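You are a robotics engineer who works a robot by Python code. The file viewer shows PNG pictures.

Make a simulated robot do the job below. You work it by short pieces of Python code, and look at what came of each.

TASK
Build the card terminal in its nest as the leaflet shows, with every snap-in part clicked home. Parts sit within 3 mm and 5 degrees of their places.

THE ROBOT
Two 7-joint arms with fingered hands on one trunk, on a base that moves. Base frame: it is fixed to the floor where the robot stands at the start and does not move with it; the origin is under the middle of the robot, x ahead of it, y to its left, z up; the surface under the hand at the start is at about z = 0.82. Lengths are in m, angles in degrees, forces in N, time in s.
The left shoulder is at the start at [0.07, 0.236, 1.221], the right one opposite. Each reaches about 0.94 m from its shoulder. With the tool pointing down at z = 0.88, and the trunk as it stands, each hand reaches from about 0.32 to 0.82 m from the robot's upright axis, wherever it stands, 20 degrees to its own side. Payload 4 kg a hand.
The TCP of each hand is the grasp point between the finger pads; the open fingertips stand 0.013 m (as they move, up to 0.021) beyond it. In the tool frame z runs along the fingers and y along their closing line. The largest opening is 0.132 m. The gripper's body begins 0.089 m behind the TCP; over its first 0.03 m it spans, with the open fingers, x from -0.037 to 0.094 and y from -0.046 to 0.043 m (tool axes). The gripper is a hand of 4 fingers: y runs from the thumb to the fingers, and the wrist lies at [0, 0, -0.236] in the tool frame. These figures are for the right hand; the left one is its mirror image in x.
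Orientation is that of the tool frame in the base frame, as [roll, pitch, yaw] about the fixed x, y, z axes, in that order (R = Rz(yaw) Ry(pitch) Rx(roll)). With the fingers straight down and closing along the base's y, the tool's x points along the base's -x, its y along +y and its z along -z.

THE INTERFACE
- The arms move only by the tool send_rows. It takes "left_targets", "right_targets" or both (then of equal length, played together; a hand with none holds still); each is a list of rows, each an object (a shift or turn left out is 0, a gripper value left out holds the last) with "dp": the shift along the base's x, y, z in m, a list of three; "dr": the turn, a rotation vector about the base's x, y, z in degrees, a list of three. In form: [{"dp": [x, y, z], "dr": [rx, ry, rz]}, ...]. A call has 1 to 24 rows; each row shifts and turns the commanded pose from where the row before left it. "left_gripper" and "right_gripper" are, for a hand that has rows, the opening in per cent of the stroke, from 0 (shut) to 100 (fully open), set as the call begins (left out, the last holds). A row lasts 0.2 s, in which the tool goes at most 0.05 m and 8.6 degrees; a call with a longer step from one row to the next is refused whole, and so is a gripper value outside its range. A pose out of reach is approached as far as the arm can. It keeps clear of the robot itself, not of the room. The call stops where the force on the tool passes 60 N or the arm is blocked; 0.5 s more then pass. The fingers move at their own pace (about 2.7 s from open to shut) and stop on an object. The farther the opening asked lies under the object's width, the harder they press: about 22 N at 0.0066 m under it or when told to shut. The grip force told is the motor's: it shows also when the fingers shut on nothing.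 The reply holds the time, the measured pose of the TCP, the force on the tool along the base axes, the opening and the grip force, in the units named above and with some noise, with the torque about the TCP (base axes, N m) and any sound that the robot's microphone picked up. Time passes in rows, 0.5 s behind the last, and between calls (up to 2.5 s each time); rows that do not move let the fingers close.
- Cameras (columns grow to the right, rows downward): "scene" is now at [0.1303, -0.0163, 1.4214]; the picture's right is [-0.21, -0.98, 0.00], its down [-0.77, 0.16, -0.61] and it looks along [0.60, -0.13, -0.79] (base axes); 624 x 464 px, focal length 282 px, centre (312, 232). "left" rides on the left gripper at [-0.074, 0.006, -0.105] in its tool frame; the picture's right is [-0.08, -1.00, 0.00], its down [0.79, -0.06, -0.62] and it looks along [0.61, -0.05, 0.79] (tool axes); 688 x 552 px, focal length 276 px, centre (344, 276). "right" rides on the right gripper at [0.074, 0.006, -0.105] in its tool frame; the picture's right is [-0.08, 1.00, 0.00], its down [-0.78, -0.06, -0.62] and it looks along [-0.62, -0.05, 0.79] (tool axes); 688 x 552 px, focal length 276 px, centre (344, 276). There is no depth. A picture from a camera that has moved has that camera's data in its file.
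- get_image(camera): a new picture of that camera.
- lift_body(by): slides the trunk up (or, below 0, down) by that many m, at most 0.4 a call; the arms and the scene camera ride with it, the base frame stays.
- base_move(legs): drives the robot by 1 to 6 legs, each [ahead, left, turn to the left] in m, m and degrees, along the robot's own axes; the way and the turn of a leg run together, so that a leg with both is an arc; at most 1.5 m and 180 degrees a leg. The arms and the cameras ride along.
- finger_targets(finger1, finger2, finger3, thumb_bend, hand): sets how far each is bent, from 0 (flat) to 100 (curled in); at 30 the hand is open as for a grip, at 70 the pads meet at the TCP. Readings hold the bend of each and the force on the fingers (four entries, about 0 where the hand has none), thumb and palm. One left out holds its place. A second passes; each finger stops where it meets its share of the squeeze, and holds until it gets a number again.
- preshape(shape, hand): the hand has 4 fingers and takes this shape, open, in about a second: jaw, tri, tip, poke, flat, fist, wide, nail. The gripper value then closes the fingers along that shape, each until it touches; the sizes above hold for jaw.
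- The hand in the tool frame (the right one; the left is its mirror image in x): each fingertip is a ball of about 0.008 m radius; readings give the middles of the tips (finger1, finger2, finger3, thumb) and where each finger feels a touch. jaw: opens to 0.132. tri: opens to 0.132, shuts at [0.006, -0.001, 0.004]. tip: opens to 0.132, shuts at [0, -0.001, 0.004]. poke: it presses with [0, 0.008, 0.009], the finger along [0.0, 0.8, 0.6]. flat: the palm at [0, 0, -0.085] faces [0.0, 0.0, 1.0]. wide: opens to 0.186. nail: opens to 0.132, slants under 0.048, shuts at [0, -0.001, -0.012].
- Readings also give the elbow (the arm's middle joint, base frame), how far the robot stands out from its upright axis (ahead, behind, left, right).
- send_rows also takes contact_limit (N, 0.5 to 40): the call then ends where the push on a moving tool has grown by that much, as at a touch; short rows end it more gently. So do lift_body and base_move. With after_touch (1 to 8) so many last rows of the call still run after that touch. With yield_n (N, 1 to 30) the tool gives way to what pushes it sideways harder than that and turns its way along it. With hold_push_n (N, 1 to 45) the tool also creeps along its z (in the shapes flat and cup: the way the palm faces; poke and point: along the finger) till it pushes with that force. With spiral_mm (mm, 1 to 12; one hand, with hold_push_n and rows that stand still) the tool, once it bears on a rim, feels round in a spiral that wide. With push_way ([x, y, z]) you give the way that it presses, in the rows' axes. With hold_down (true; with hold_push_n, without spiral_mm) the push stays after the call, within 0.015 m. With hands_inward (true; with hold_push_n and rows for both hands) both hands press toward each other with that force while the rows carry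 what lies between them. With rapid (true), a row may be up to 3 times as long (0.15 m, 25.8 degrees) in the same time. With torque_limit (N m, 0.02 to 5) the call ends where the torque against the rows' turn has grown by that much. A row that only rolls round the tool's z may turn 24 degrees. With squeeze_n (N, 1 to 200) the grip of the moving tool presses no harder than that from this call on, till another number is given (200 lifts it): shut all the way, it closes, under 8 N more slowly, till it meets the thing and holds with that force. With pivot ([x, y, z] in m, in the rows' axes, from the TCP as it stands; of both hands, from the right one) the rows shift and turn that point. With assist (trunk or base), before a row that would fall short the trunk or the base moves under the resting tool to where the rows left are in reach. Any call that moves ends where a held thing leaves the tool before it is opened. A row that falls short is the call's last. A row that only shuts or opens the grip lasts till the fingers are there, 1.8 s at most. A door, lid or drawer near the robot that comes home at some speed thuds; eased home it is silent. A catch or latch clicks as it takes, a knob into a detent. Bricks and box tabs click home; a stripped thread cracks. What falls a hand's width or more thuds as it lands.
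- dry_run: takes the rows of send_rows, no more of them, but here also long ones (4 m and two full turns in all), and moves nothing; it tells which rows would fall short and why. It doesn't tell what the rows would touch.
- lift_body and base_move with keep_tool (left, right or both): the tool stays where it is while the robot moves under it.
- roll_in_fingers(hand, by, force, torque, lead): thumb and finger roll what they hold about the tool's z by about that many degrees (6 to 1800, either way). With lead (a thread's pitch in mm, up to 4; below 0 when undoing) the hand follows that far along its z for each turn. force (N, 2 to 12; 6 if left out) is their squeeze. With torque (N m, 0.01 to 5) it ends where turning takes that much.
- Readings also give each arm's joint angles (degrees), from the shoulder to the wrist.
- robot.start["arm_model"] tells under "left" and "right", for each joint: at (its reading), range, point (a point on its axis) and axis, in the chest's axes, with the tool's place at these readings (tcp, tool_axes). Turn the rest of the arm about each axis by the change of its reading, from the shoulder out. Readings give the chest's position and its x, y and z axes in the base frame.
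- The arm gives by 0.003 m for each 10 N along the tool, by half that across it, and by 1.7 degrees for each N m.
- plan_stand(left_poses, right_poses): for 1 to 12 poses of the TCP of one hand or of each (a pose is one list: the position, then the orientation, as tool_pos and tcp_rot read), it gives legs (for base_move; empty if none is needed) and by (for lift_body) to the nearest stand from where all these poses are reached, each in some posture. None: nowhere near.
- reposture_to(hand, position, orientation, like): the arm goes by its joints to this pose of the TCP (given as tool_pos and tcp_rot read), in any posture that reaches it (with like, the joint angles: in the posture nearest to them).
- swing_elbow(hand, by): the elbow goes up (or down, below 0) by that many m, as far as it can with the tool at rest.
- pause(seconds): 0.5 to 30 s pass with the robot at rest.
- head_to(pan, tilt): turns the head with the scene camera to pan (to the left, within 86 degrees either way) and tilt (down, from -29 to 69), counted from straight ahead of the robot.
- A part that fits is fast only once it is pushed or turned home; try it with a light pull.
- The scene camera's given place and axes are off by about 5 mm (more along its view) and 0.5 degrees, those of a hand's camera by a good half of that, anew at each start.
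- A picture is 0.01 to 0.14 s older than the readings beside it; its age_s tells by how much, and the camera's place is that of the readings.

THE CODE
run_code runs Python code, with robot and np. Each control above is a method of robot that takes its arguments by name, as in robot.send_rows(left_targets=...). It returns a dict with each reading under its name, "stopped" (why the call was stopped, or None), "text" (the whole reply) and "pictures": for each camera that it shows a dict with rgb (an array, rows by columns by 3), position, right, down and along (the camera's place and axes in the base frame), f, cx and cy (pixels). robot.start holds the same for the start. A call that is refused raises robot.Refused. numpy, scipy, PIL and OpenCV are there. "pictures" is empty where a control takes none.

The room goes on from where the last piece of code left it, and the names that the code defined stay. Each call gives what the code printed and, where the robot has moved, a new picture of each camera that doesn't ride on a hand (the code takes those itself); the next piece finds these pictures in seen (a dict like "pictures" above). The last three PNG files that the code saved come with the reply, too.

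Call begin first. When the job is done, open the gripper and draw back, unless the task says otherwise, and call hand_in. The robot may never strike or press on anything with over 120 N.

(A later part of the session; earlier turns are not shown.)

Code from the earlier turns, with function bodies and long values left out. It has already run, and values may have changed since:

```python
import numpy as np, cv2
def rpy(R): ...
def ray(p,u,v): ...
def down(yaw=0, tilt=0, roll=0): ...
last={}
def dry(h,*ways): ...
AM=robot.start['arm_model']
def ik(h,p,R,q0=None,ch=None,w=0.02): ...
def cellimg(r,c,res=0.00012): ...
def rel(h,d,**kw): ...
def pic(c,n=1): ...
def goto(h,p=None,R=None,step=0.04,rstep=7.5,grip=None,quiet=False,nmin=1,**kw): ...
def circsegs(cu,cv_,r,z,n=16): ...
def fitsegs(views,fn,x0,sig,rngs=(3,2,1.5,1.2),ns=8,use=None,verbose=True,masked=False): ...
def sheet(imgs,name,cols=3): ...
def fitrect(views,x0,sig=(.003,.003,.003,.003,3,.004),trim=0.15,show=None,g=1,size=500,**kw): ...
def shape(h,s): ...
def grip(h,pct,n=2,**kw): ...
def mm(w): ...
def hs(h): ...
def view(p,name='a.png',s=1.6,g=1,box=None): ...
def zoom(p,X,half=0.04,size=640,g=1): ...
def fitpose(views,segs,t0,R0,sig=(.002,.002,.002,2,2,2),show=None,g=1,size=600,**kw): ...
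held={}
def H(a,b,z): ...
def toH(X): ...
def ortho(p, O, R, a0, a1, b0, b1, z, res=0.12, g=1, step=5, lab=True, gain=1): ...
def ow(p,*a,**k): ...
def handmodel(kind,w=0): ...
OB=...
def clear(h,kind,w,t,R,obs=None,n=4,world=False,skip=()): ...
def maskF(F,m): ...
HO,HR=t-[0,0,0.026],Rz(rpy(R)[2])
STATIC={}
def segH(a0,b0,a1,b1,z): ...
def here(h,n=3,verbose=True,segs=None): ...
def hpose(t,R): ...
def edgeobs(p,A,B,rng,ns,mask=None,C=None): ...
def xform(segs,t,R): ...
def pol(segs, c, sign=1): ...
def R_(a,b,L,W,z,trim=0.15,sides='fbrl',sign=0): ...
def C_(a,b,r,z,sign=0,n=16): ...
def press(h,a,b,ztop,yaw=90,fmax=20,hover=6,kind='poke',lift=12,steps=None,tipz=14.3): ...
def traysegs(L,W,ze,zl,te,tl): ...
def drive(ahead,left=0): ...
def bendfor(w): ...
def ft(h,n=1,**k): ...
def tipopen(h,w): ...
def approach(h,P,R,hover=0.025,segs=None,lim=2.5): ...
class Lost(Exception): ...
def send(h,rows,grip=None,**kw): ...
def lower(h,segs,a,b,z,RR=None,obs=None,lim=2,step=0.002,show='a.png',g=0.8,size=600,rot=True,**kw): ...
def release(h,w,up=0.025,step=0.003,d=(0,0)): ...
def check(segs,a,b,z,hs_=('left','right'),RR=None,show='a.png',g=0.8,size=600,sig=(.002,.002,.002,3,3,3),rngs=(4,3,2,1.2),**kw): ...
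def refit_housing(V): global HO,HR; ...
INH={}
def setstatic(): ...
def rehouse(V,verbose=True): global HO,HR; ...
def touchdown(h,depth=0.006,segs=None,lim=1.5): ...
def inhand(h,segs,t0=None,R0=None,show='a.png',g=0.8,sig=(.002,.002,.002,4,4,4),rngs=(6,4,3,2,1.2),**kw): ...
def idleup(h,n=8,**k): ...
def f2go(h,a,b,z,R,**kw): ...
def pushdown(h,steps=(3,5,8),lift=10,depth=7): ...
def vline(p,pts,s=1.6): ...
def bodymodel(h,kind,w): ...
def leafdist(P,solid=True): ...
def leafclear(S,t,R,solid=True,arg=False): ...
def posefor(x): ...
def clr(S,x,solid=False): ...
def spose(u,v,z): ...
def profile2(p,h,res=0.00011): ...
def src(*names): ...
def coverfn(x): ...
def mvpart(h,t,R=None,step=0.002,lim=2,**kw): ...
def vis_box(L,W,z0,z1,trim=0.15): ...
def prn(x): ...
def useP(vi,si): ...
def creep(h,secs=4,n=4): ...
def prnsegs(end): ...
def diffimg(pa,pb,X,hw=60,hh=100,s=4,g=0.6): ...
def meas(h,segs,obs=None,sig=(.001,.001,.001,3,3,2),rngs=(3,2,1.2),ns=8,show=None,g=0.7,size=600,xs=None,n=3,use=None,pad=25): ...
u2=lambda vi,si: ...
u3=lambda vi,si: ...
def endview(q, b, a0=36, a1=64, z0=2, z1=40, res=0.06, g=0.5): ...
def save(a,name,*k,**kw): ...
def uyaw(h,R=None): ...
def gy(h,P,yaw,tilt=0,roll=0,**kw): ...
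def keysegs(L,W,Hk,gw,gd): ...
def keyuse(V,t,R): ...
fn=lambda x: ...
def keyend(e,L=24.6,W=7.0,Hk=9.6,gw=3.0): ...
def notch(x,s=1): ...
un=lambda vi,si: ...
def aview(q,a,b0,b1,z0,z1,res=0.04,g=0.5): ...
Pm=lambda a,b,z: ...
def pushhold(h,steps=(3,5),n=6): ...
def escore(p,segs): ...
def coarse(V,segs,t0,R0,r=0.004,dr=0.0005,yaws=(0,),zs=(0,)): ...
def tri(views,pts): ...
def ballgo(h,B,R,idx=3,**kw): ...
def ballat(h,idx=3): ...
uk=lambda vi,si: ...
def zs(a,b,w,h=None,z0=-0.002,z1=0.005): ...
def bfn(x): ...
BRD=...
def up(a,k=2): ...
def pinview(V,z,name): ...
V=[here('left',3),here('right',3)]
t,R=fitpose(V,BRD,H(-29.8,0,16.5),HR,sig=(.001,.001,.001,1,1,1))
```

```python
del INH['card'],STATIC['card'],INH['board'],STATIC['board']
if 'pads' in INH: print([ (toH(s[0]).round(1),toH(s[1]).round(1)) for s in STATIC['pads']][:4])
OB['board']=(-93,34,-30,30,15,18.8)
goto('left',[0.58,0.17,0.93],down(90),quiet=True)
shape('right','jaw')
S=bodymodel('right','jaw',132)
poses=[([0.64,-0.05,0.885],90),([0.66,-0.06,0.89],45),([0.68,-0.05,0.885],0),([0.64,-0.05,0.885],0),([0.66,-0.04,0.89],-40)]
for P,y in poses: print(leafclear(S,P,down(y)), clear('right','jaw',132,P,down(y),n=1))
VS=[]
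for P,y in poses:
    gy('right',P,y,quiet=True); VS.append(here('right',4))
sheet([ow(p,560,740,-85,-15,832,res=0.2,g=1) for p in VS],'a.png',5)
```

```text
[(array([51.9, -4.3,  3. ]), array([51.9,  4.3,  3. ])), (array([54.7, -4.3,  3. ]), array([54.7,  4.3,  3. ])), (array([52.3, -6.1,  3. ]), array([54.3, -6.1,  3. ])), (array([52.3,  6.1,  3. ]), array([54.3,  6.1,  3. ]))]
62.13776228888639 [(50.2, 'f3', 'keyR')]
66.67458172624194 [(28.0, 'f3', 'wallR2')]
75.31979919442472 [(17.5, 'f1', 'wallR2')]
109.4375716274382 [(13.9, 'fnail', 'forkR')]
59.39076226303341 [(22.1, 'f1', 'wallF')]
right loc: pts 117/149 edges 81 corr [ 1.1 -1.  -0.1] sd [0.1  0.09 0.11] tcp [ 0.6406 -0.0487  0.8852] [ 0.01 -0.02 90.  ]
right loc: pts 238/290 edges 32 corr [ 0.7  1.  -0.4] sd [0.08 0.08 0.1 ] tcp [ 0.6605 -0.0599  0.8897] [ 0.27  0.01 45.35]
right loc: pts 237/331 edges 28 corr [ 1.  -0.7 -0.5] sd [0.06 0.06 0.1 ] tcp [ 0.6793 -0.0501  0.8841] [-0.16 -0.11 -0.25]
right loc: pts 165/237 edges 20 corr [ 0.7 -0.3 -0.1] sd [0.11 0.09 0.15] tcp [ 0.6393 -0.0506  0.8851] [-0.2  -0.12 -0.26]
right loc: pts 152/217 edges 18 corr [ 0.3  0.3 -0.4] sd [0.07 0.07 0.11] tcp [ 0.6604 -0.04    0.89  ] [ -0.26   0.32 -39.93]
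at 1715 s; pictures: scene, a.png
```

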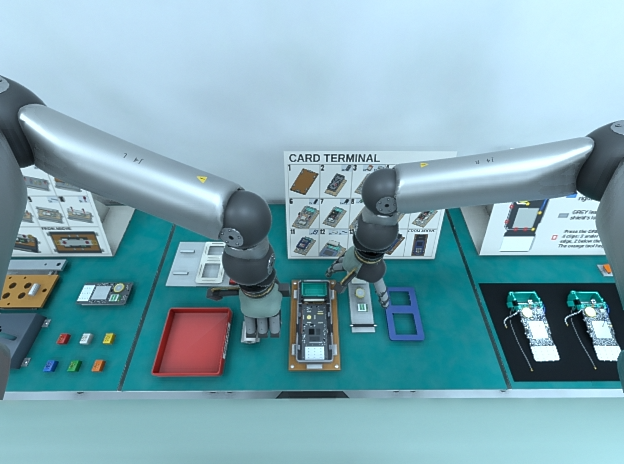

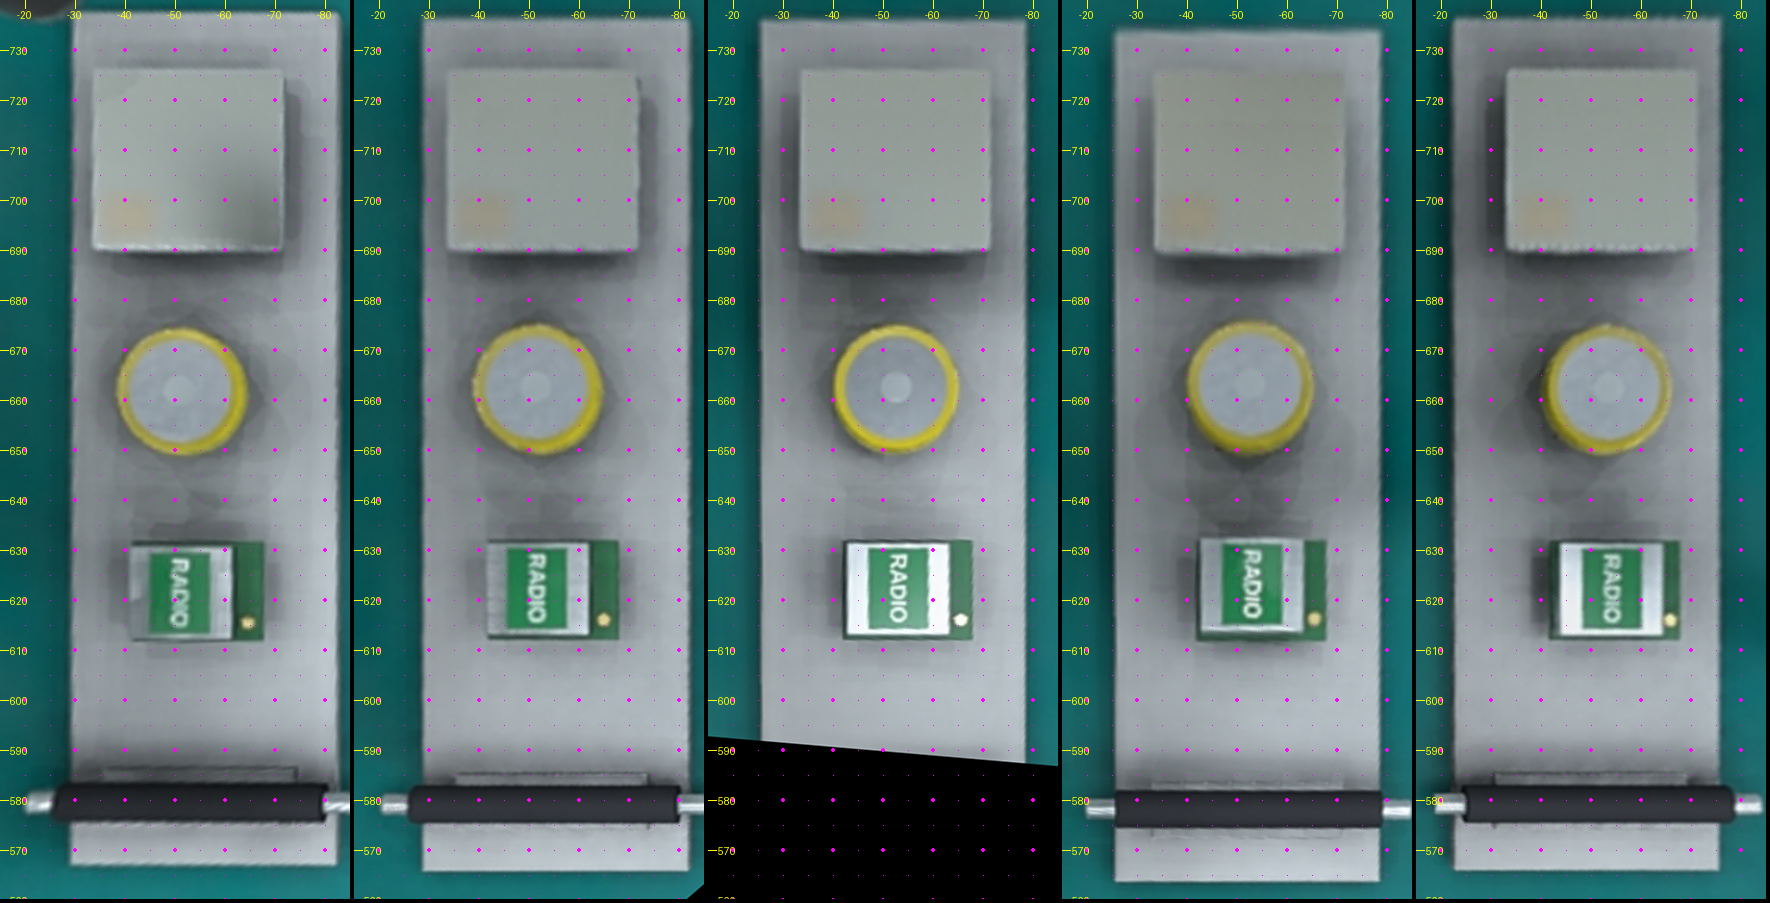

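```python
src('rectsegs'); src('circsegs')
xs=fitrect(VS,[0.7085,-0.0523,0.036,0.038,0,0.8325],show='a.png')
xr=fitrect(VS,[0.622,-0.053,0.0165,0.012,0,0.8345],sig=(.002,.002,.002,.002,2,.003))
xc=fitsegs(VS,lambda x:circsegs(x[0],x[1],x[2],x[3],16),[0.662,-0.0525,0.0102,0.8345],[.002,.002,.001,.003])
sheet([zoom(p,[0.622,-0.054,0.832],0.022,380) for p in VS]+[zoom(p,[0.662,-0.052,0.832],0.022,380) for p in VS]+[zoom(p,[0.708,-0.052,0.832],0.03,380) for p in VS],'b.png',5)
c=cellimg(1,2,0.00008).astype(float); c=c[500:900,330:700]; m=np.median(c[150:250,130:220].reshape(-1,3),0)
ps=pic('scene',2); X=ps['position']+ray(ps,105,293)*((0.83-ps['position'][2])/ray(ps,105,293)[2]); print(X)
save(np.clip((c-m)*6+128,0,255),'c.png',2)
```

```text
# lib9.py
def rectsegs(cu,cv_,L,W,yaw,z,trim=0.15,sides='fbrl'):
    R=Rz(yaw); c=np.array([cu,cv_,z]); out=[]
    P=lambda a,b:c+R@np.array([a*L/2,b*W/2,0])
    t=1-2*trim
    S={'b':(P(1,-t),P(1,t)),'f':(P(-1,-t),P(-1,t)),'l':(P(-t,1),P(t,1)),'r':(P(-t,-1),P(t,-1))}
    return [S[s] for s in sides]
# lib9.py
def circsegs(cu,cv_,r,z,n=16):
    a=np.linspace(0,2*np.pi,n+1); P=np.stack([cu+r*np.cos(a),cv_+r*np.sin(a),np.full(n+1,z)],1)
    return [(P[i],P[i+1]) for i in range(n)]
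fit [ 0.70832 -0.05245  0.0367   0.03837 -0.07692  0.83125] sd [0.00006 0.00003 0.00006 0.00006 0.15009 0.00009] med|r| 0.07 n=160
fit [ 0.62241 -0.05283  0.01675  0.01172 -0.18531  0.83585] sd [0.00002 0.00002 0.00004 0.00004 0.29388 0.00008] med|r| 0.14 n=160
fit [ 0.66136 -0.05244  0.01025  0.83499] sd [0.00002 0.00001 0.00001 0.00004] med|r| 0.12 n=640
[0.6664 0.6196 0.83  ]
at 1715 s; pictures: a.png, b.png, c.png
```

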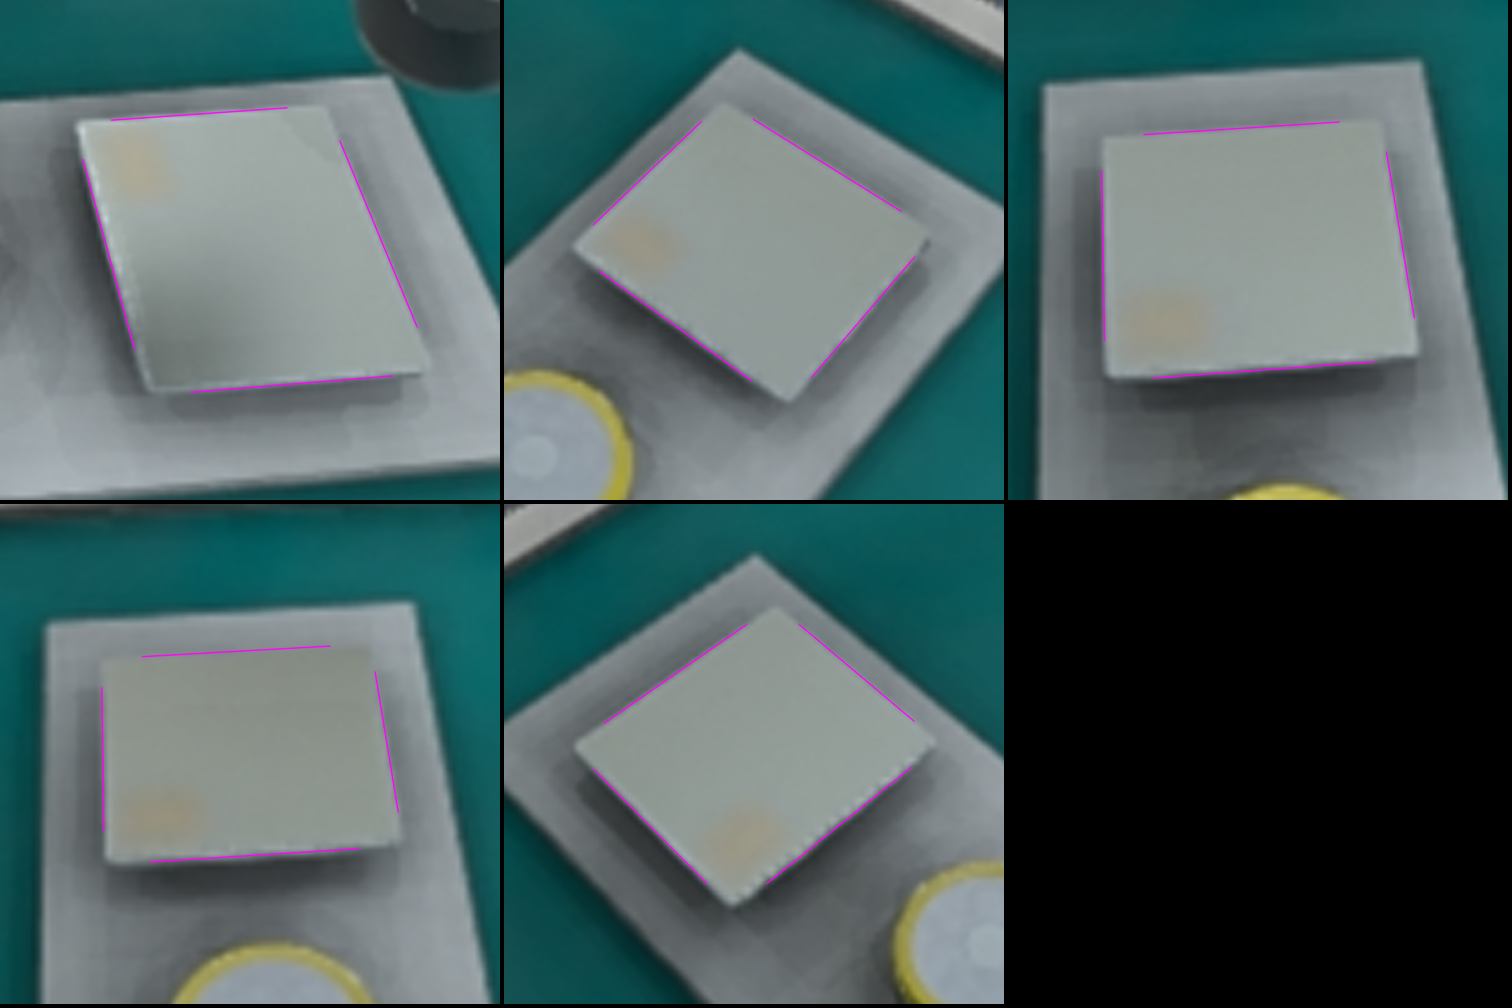

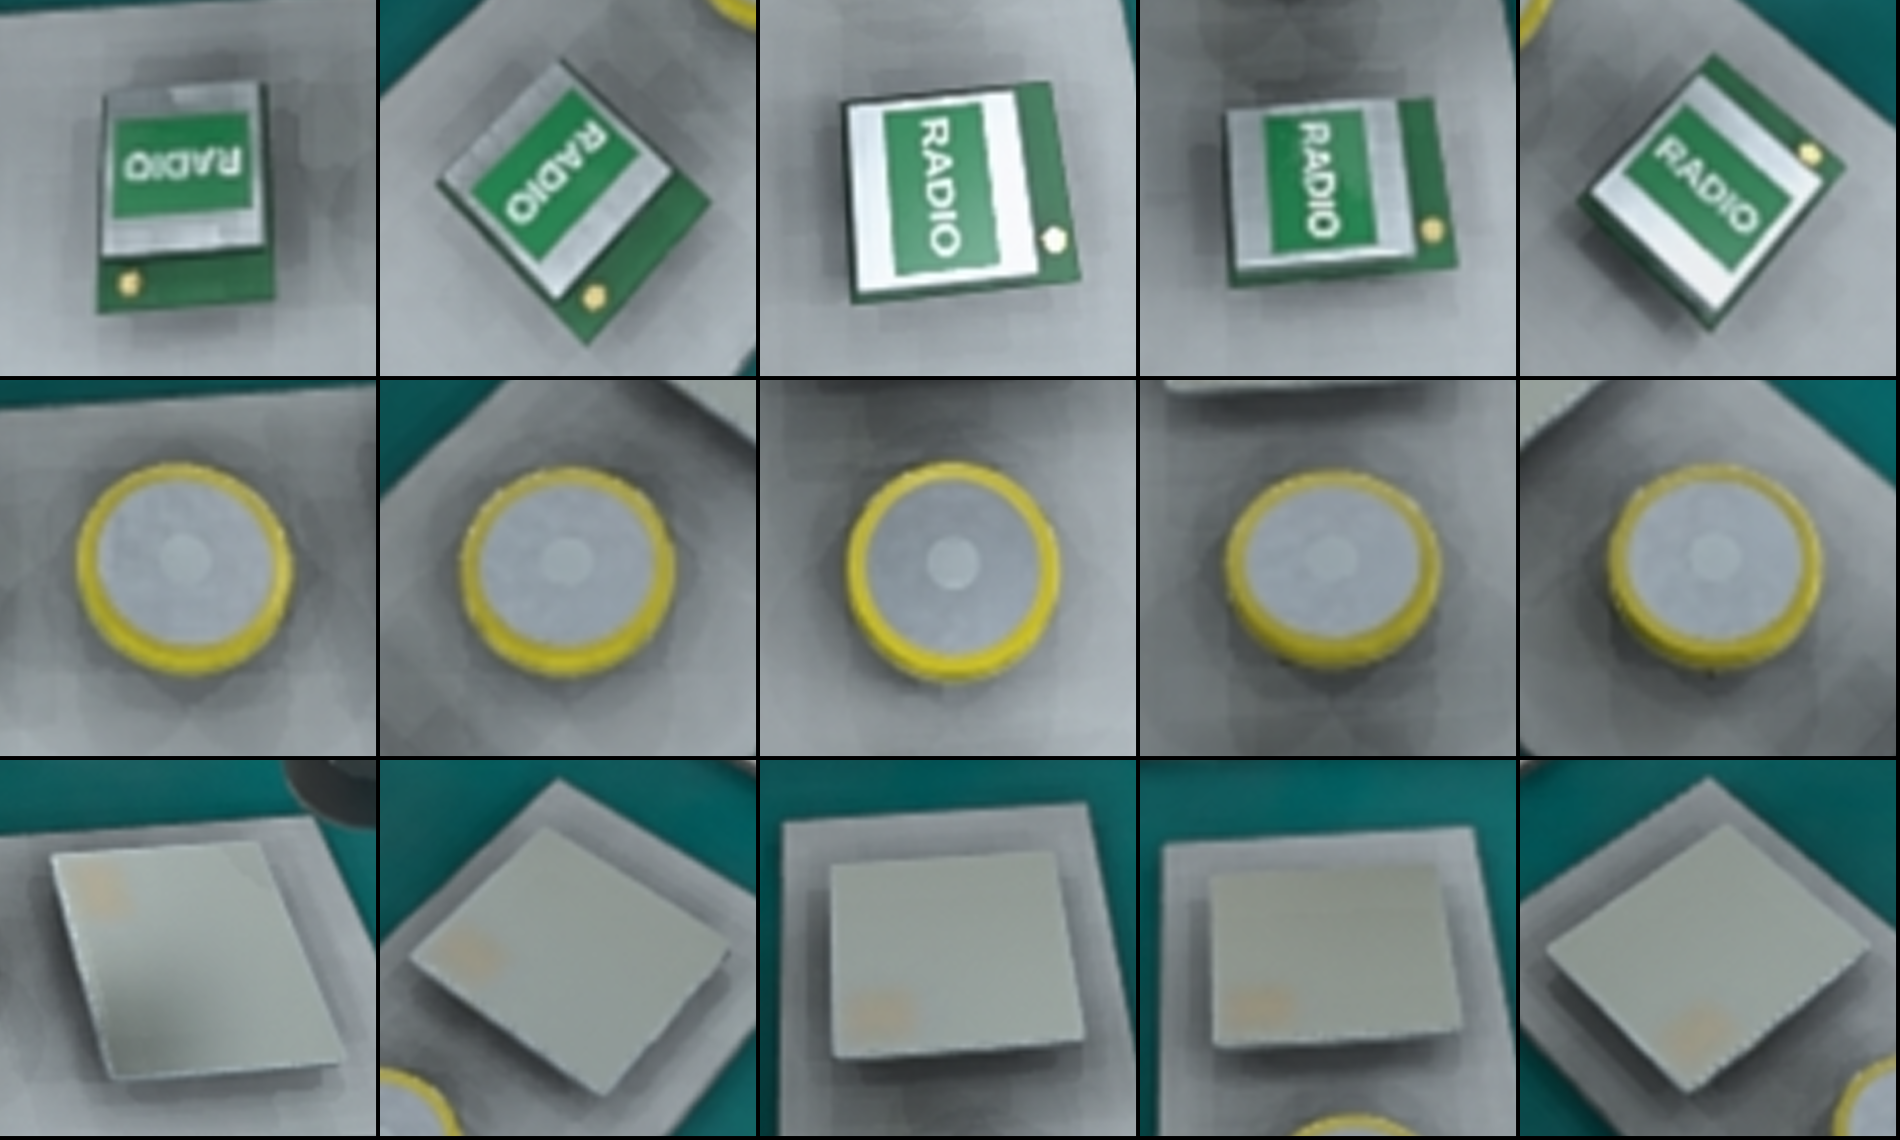

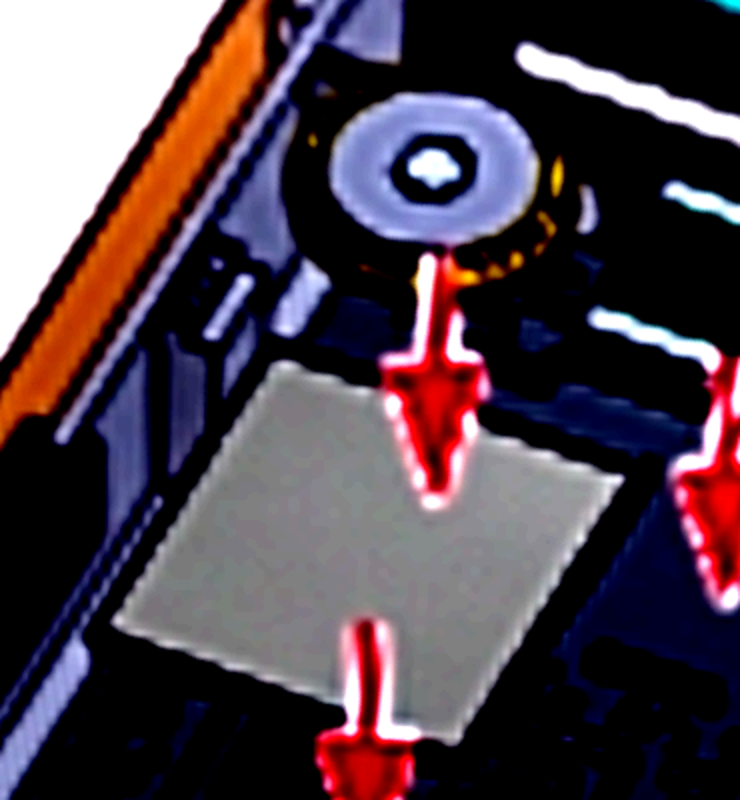

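```python
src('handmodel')
for k in ('tip','nail'):
    for w in (4,20,30):
        M=handmodel(k,w); print(k,w,{n:(v[0].round(1).tolist(),v[-1].round(1).tolist(),len(v)) for n,v in M.items() if n not in('palm','cam')})
import glob; print(sorted(glob.glob('*.png'))[:80]); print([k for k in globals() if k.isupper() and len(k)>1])
```

```text
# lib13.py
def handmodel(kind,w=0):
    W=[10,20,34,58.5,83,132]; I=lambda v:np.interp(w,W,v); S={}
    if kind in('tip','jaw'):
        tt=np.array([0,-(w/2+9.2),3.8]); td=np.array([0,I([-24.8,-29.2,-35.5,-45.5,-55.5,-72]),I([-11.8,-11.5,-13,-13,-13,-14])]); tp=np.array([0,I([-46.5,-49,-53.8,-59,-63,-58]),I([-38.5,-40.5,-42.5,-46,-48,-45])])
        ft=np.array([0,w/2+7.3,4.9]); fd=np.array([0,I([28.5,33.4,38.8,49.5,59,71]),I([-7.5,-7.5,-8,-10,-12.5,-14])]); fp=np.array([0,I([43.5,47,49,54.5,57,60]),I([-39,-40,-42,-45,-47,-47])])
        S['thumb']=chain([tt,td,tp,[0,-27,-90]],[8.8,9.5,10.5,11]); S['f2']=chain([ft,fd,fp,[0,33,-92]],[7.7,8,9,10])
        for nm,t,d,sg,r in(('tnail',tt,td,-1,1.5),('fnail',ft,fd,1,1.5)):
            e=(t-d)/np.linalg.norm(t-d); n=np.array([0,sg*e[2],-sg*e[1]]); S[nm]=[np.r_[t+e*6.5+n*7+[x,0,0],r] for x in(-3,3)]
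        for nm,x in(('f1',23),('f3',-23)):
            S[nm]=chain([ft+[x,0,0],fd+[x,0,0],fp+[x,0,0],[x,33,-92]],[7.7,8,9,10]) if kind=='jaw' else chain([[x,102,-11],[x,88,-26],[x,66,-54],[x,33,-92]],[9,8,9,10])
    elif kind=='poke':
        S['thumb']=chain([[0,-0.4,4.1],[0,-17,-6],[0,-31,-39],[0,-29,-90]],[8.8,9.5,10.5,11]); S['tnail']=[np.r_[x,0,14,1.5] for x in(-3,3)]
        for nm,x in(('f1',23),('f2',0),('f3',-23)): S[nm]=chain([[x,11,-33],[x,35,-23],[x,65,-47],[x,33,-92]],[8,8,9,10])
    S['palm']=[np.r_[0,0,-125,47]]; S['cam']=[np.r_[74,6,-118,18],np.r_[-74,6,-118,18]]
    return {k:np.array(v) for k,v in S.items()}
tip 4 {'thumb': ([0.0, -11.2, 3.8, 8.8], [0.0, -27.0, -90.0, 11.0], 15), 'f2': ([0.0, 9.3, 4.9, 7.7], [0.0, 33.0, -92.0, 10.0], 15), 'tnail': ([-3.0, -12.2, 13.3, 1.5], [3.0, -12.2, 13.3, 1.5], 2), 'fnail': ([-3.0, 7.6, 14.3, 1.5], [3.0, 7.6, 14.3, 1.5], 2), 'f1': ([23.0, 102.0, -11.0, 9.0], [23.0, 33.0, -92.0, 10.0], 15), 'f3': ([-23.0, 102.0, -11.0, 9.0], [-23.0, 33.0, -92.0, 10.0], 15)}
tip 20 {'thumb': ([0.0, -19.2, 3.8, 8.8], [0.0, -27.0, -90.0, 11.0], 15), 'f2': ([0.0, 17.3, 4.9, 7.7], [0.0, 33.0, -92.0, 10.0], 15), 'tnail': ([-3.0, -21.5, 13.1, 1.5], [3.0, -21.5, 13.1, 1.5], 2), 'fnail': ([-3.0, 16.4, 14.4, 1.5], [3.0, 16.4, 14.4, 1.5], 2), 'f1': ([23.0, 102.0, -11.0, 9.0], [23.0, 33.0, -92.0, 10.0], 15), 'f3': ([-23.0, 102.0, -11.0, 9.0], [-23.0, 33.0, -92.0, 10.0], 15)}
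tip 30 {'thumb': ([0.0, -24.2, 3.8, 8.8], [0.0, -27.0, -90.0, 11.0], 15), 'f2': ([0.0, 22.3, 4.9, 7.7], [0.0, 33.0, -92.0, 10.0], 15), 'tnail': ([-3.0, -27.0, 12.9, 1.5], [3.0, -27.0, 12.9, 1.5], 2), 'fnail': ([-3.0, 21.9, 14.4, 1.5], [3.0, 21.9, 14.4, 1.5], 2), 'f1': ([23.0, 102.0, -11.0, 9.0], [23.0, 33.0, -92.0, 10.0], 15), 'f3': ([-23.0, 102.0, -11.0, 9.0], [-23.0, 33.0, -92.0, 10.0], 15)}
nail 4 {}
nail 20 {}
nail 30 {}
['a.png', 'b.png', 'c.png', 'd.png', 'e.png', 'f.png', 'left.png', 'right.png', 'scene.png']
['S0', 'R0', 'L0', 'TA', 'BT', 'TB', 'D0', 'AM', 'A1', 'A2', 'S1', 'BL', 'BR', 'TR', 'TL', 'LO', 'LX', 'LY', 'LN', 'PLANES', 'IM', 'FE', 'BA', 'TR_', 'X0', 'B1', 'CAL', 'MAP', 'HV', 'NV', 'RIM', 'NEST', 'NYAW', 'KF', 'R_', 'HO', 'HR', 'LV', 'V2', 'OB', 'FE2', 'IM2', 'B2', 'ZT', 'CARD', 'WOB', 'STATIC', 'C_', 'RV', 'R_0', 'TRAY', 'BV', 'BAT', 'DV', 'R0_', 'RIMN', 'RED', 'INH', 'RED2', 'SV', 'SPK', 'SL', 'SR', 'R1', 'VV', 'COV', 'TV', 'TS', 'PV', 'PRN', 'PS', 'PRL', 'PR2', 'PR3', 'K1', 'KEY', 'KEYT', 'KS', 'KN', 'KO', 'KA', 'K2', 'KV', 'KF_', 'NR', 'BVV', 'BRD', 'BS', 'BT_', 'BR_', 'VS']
at 1715 s; pictures: none, as the robot has not moved
```

```python
gy('right',[0.60,-0.10,0.91],90,quiet=True)
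goto('left',[0.60,0.04,0.885],down(90),quiet=True) if False else None
shape('right','nail'); hs('right')
def prof(p,res=0.12,y0=-75,y1=75,z0=-50,z1=22,x=0,g=0.6,tcp=None):
    t,R=tcp if tcp is not None else (p.get('true') or p['tcp'])
    # frame: up = -z tool, left = +y tool
    F=np.stack([-R[:,2],R[:,1],R[:,0]],1)
    return ortho(p,t,F,-z1,-z0,y0,y1,x,res=res,g=g)
ims=[]; NP={}
for w in (44,36,26,20):
    grip('right',mm(w),8); hs('right'); p=here('right',3,False); NP[w]=p; ims.append(prof(p,res=0.16))
sheet(ims,'a.png',2)
```

```text
right nail w 0.131 gf 0.1 ff [0.0, 0.0, 0.1, 0.0, 0.0, 0.1] tips [[23.1, 99.9, -10.0], [0.7, 73.7, 4.9], [-23.0, 99.1, -8.9], [0.2, -75.8, 4.0]]
    right nail w 0.0428 gf 0.1 ff [0.0, 0.1, 0.0, 0.0, 0.0, 0.0] tips [[22.9, 102.2, -11.2], [-0.4, 30.2, -10.7], [-23.2, 101.9, -11.8], [-0.2, -31.9, -12.8]]
    right nail w 0.0354 gf 0.0 ff [0.0, 0.1, 0.1, 0.1, 0.0, 0.0] tips [[23.7, 97.5, -7.7], [0.0, 25.5, -11.7], [-22.8, 102.8, -12.6], [0.4, -27.2, -13.3]]
    right nail w 0.0253 gf 0.1 ff [0.0, 0.0, 0.0, 0.0, 0.0, 0.0] tips [[22.8, 103.7, -13.4], [0.1, 20.2, -11.2], [-23.2, 102.3, -11.5], [0.1, -22.8, -13.0]]
    right nail w 0.0205 gf 0.0 ff [0.0, 0.1, 0.0, 0.0, 0.0, 0.1] tips [[22.9, 102.8, -11.8], [-0.1, 18.3, -9.9], [-22.6, 102.6, -12.0], [-0.2, -19.7, -12.3]]
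at 1733 s; pictures: scene, a.png
```

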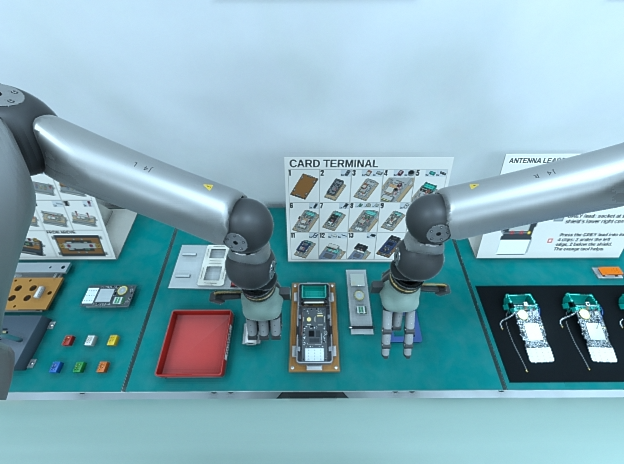

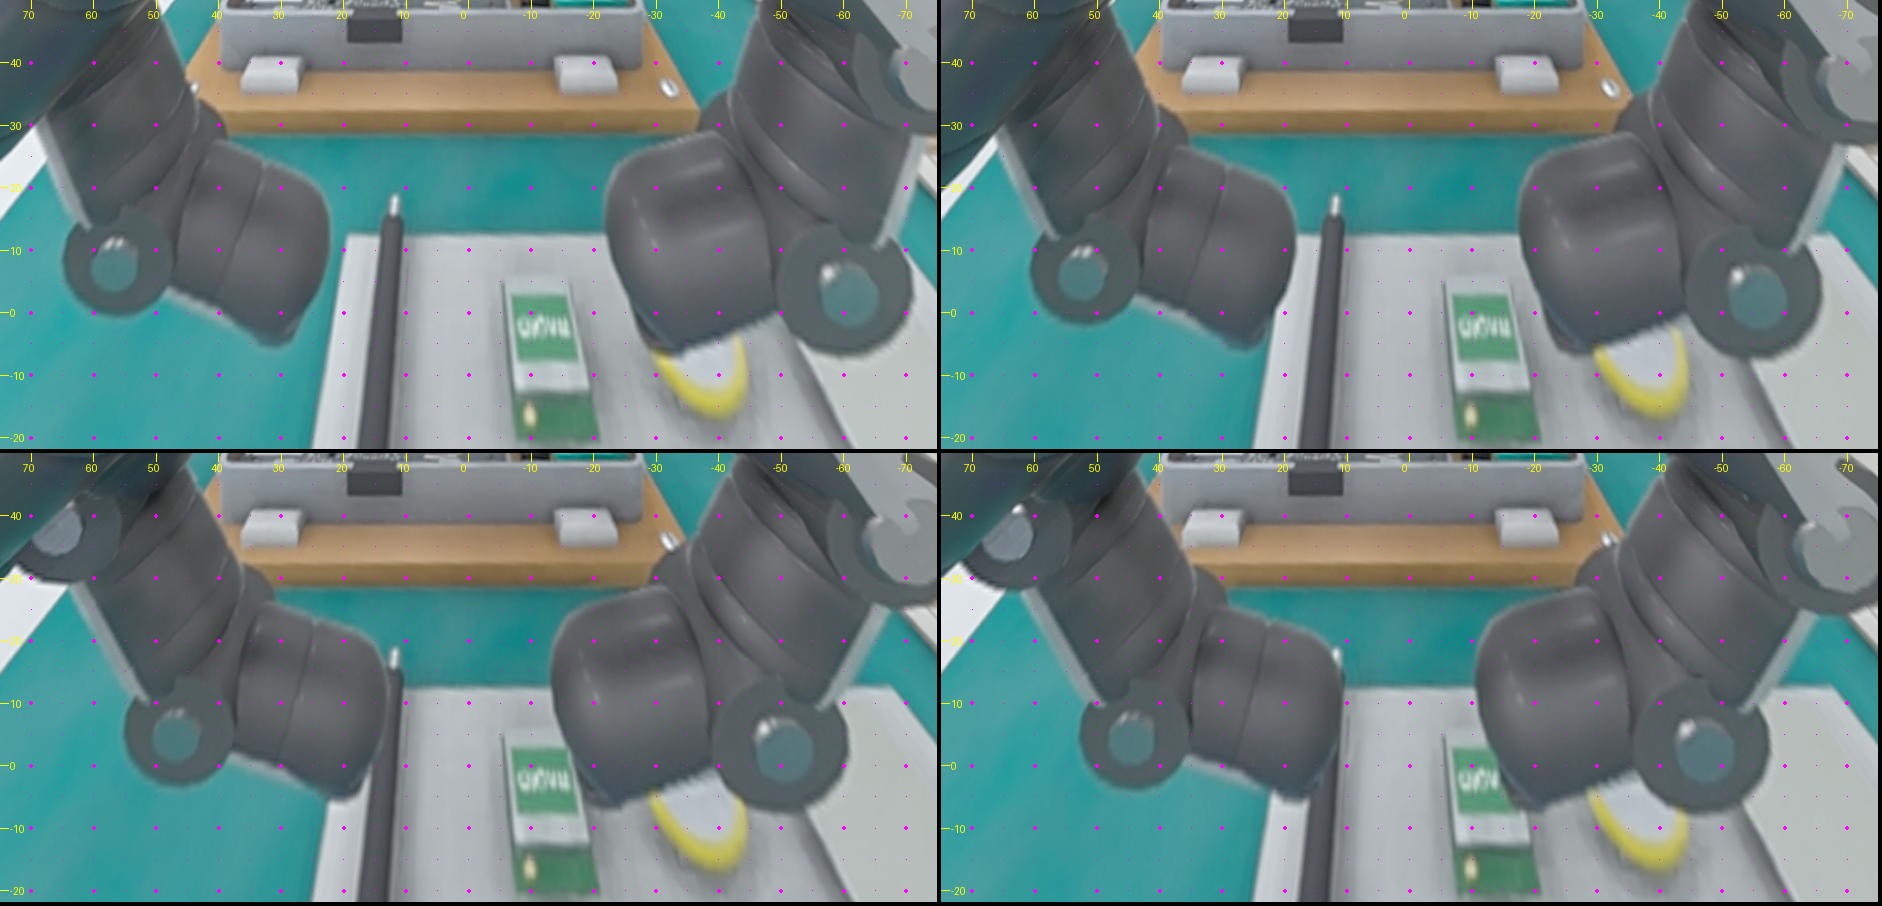

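```python
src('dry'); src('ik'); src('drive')
print(last['left_joint angles'], [j['range'] for j in robot.start['arm_model']['left']['joints']] if 'joints' in robot.start['arm_model']['left'] else robot.start['arm_model']['left'].keys())
xcan=fitrect(VS,[0.6223,-0.0528,0.0183,0.0203,0,0.8357],sig=(.001,.001,.001,.001,0,.0002),rngs=(1.5,1,0.8),show='a.png',size=380)
xp=fitrect(VS,[0.622,-0.0548,0.020,0.026,0,0.832],sig=(.001,.001,.001,.001,0,.002),rngs=(1.5,1,0.8),show='b.png',size=380)
sheet([ow(p,605,640,-73,-37,835.7,res=0.08,g=1) for p in VS[:4]]+[ow(p,605,640,-73,-37,831.6,res=0.08,g=1) for p in VS[:4]],'c.png',4)
```

```text
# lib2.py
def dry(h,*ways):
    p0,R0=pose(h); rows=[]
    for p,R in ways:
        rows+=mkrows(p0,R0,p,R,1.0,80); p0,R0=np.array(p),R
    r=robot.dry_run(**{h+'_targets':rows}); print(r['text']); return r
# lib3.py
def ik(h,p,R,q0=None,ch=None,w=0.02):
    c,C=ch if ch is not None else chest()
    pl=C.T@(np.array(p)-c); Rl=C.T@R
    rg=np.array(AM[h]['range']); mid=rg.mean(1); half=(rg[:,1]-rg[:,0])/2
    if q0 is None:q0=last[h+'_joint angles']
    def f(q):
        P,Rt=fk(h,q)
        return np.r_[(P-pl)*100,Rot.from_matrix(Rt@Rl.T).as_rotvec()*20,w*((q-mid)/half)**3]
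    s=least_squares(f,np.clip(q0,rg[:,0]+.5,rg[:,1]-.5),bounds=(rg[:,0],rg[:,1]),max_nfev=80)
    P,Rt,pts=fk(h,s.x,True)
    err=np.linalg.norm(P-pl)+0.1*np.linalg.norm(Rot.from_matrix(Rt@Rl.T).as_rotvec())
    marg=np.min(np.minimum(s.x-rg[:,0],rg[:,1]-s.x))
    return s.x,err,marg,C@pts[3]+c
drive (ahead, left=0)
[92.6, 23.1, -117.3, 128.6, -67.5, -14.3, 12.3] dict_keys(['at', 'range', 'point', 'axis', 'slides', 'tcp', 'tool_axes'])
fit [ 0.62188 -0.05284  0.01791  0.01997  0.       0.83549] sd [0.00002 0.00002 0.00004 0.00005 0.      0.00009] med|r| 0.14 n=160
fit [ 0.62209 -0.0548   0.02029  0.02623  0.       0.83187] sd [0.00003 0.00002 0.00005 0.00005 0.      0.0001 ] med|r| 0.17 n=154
at 1733 s; pictures: a.png, b.png, c.png
```

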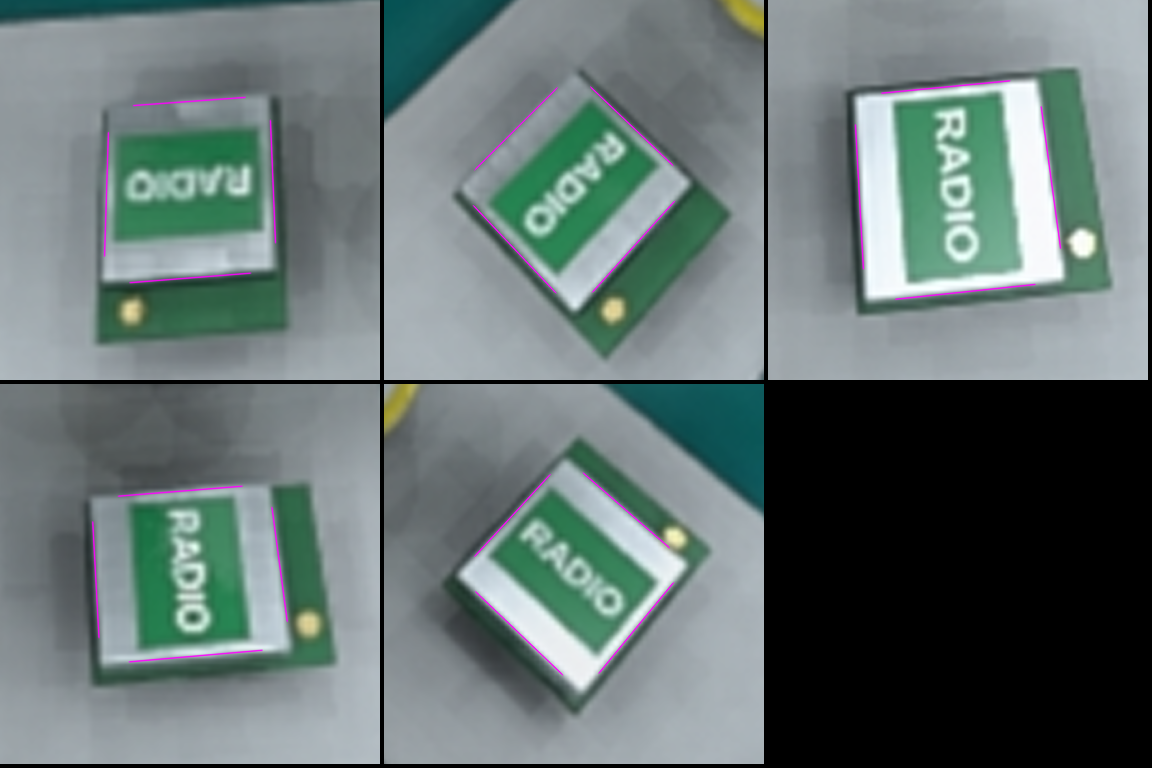

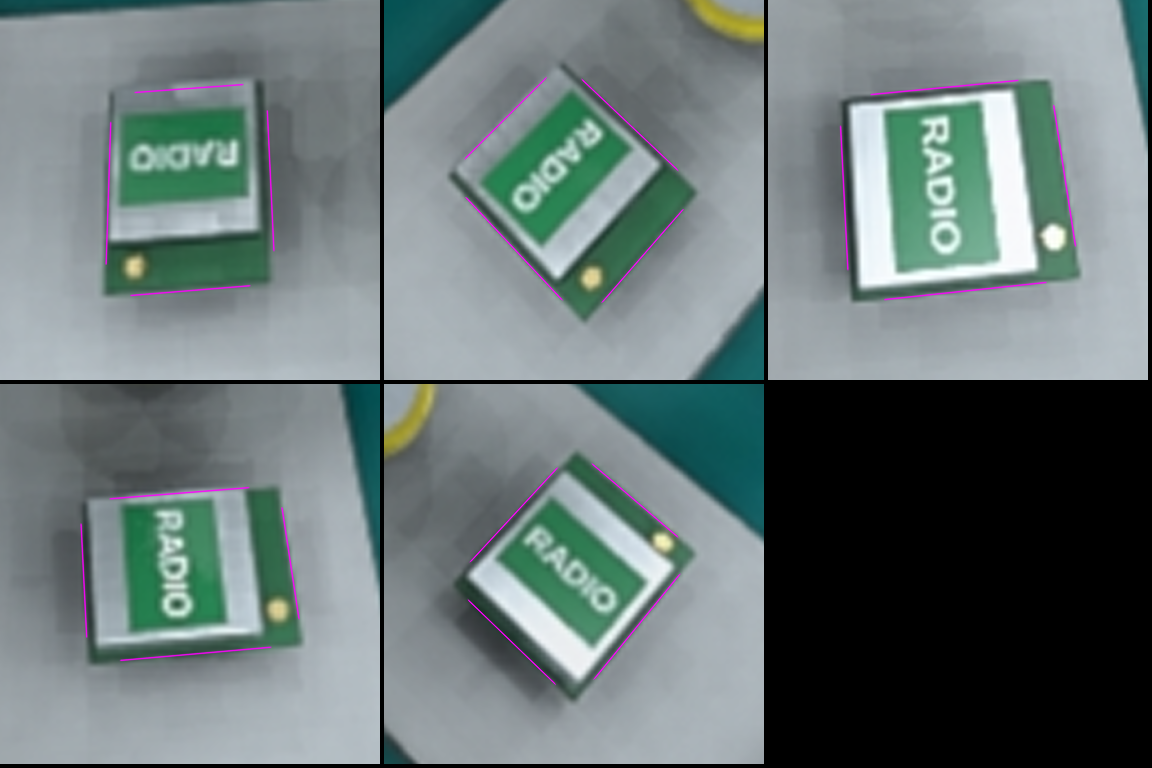

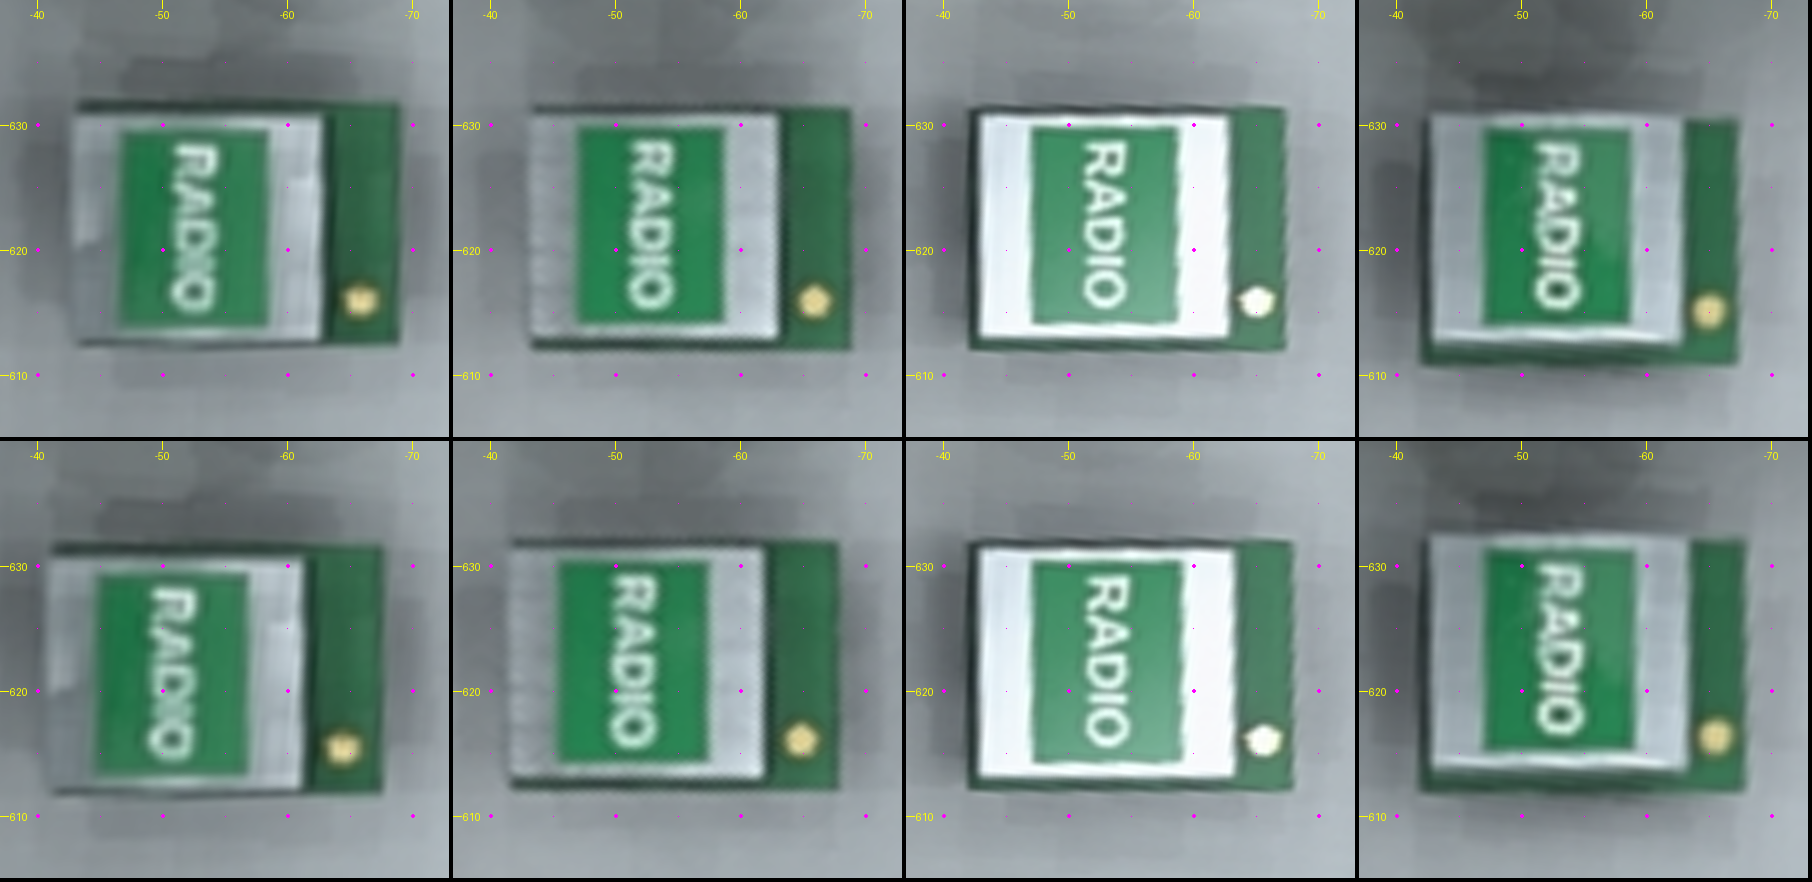

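```python
print(AM['left']['range'])
q=last['left_joint angles']
for P,y in [([0.60,0.06,0.90],135),([0.62,0.0,0.90],180),([0.622,-0.053,0.87],180),([0.622,-0.053,0.83],180),([0.61,0.0,0.88],225),([0.592,0.054,0.88],270),([0.592,0.054,0.848],270)]:
    q,e,m,el=ik('left',P,down(y,0,6),q); print('L',P,y,q.round(),round(e,4),round(m,1))
q=last['right_joint angles']
for P,y in [([0.622,-0.053,0.87],135),([0.622,-0.053,0.83],180),([0.61,0.0,0.88],90),([0.61,0.0,0.88],0),([0.592,0.054,0.88],-90),([0.592,0.054,0.848],-90)]:
    q,e,m,el=ik('right',P,down(y,0,6),q); print('R',P,y,q.round(),round(e,4),round(m,1))
```

```text
[[-66.0, 170.0], [-23.0, 147.0], [-147.0, 147.0], [2.0, 144.0], [-84.0, 84.0], [-115.0, 115.0], [-172.0, 172.0]]
L [0.6, 0.06, 0.9] 135 [  87.   10. -115.  110.  -62.   -7.   53.] 0.0 21.7
L [0.62, 0.0, 0.9] 180 [  86.    2. -112.  102.  -63.  -10.   98.] 0.0 21.0
L [0.622, -0.053, 0.87] 180 [  79.   -6. -111.   89.  -64.  -11.   94.] 0.0 17.2
L [0.622, -0.053, 0.83] 180 [  71.   -5. -109.   84.  -65.  -16.   87.] 0.0 17.8
L [0.61, 0.0, 0.88] 225 [  77.    2. -107.  102.  -72.  -21.  144.] 0.0 12.2
L [0.592, 0.054, 0.88] 270 [ 58.  17. -88. 108. -84. -34. 172.] 0.032 0.0
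L [0.592, 0.054, 0.848] 270 [ 54.  15. -89. 104. -84. -39. 172.] 0.0215 0.0
R [0.622, -0.053, 0.87] 135 [  87.   23. -121.  112.  -65.  -10.  -48.] 0.0 19.2
R [0.622, -0.053, 0.83] 180 [  81.   21. -122.  108.  -65.  -19.  -93.] 0.0 19.1
R [0.61, 0.0, 0.88] 90 [  84.   20. -114.  111.  -67.   -9.   -1.] 0.0 17.0
R [0.61, 0.0, 0.88] 0 [  76.   29. -107.  117.  -68.  -21.   85.] 0.0 16.2
R [0.592, 0.054, 0.88] -90 [ 58.  22. -88. 113. -84. -35. 172.] 0.0281 0.0
R [0.592, 0.054, 0.848] -90 [ 54.  20. -89. 108. -84. -40. 172.] 0.0179 0.0
at 1733 s; pictures: none, as the robot has not moved
```

```python
goto('right',[0.58,-0.27,0.93],down(90),quiet=True); shape('right','jaw')
for rl in (6,3):
    r=dry('left',([0.60,0.06,0.91],down(135,0,rl)),([0.62,0.0,0.90],down(180,0,rl)),([0.622,-0.053,0.83],down(180,0,rl)),([0.622,-0.053,0.89],down(180,0,rl)),([0.61,0,0.89],down(225,0,rl)),([0.592,0.054,0.89],down(270,0,rl)),([0.592,0.054,0.848],down(270,0,rl)))
rs=np.random.default_rng(0); rg=np.array(AM['left']['range'])
for k in range(12):
    q0=np.array(last['left_joint angles'])+rs.normal(0,30,7); q0[6]=150
    q,e,m,el=ik('left',[0.592,0.054,0.848],down(270,0,6),q0); print(q.round(),round(e,4),round(m,1))
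```

```text
left hand would fall short: row 6, 7 (row 6: joint 5, 7 at its end (1 is at the shoulder); short by 0.024 m and 19.0 degrees; another posture of the arm reaches the last pose; with assist the robot looks for a place from which the rows are in reach)
left fingertips at the last pose, as now bent (base frame): [[0.592, -0.093, 0.883], [0.597, -0.07, 0.883], [0.602, -0.048, 0.883], [0.59, -0.069, 0.845]]
left hand would fall short: row 6, 7 (row 6: joint 5, 7 at its end (1 is at the shoulder); short by 0.022 m and 18.0 degrees; another posture of the arm reaches the last pose; with assist the robot looks for a place from which the rows are in reach)
left fingertips at the last pose, as now bent (base frame): [[0.594, -0.093, 0.882], [0.599, -0.071, 0.882], [0.604, -0.048, 0.882], [0.59, -0.069, 0.845]]
[ 55.  15. -89. 104. -84. -39. 172.] 0.0218 0.0
[ 55.  15. -89. 104. -84. -39. 172.] 0.0218 0.0
[ 55.  15. -89. 104. -84. -39. 172.] 0.0218 0.0
[ 55.  15. -89. 104. -84. -39. 172.] 0.0218 0.0
[ 55.  15. -89. 104. -84. -39. 172.] 0.0218 0.0
[ 55.  15. -89. 104. -84. -39. 172.] 0.0218 0.0
[ 55.  15. -89. 104. -84. -39. 172.] 0.0218 0.0
[ 55.  15. -89. 104. -84. -39. 172.] 0.0218 0.0
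[ 55.  15. -89. 104. -84. -39. 172.] 0.0218 0.0
[ 55.  15. -89. 104. -84. -39. 172.] 0.0218 0.0
[ 55.  15. -89. 104. -84. -39. 172.] 0.0218 0.0
[ 55.  15. -89. 104. -84. -39. 172.] 0.0218 0.0
at 1736 s; pictures: scene
```

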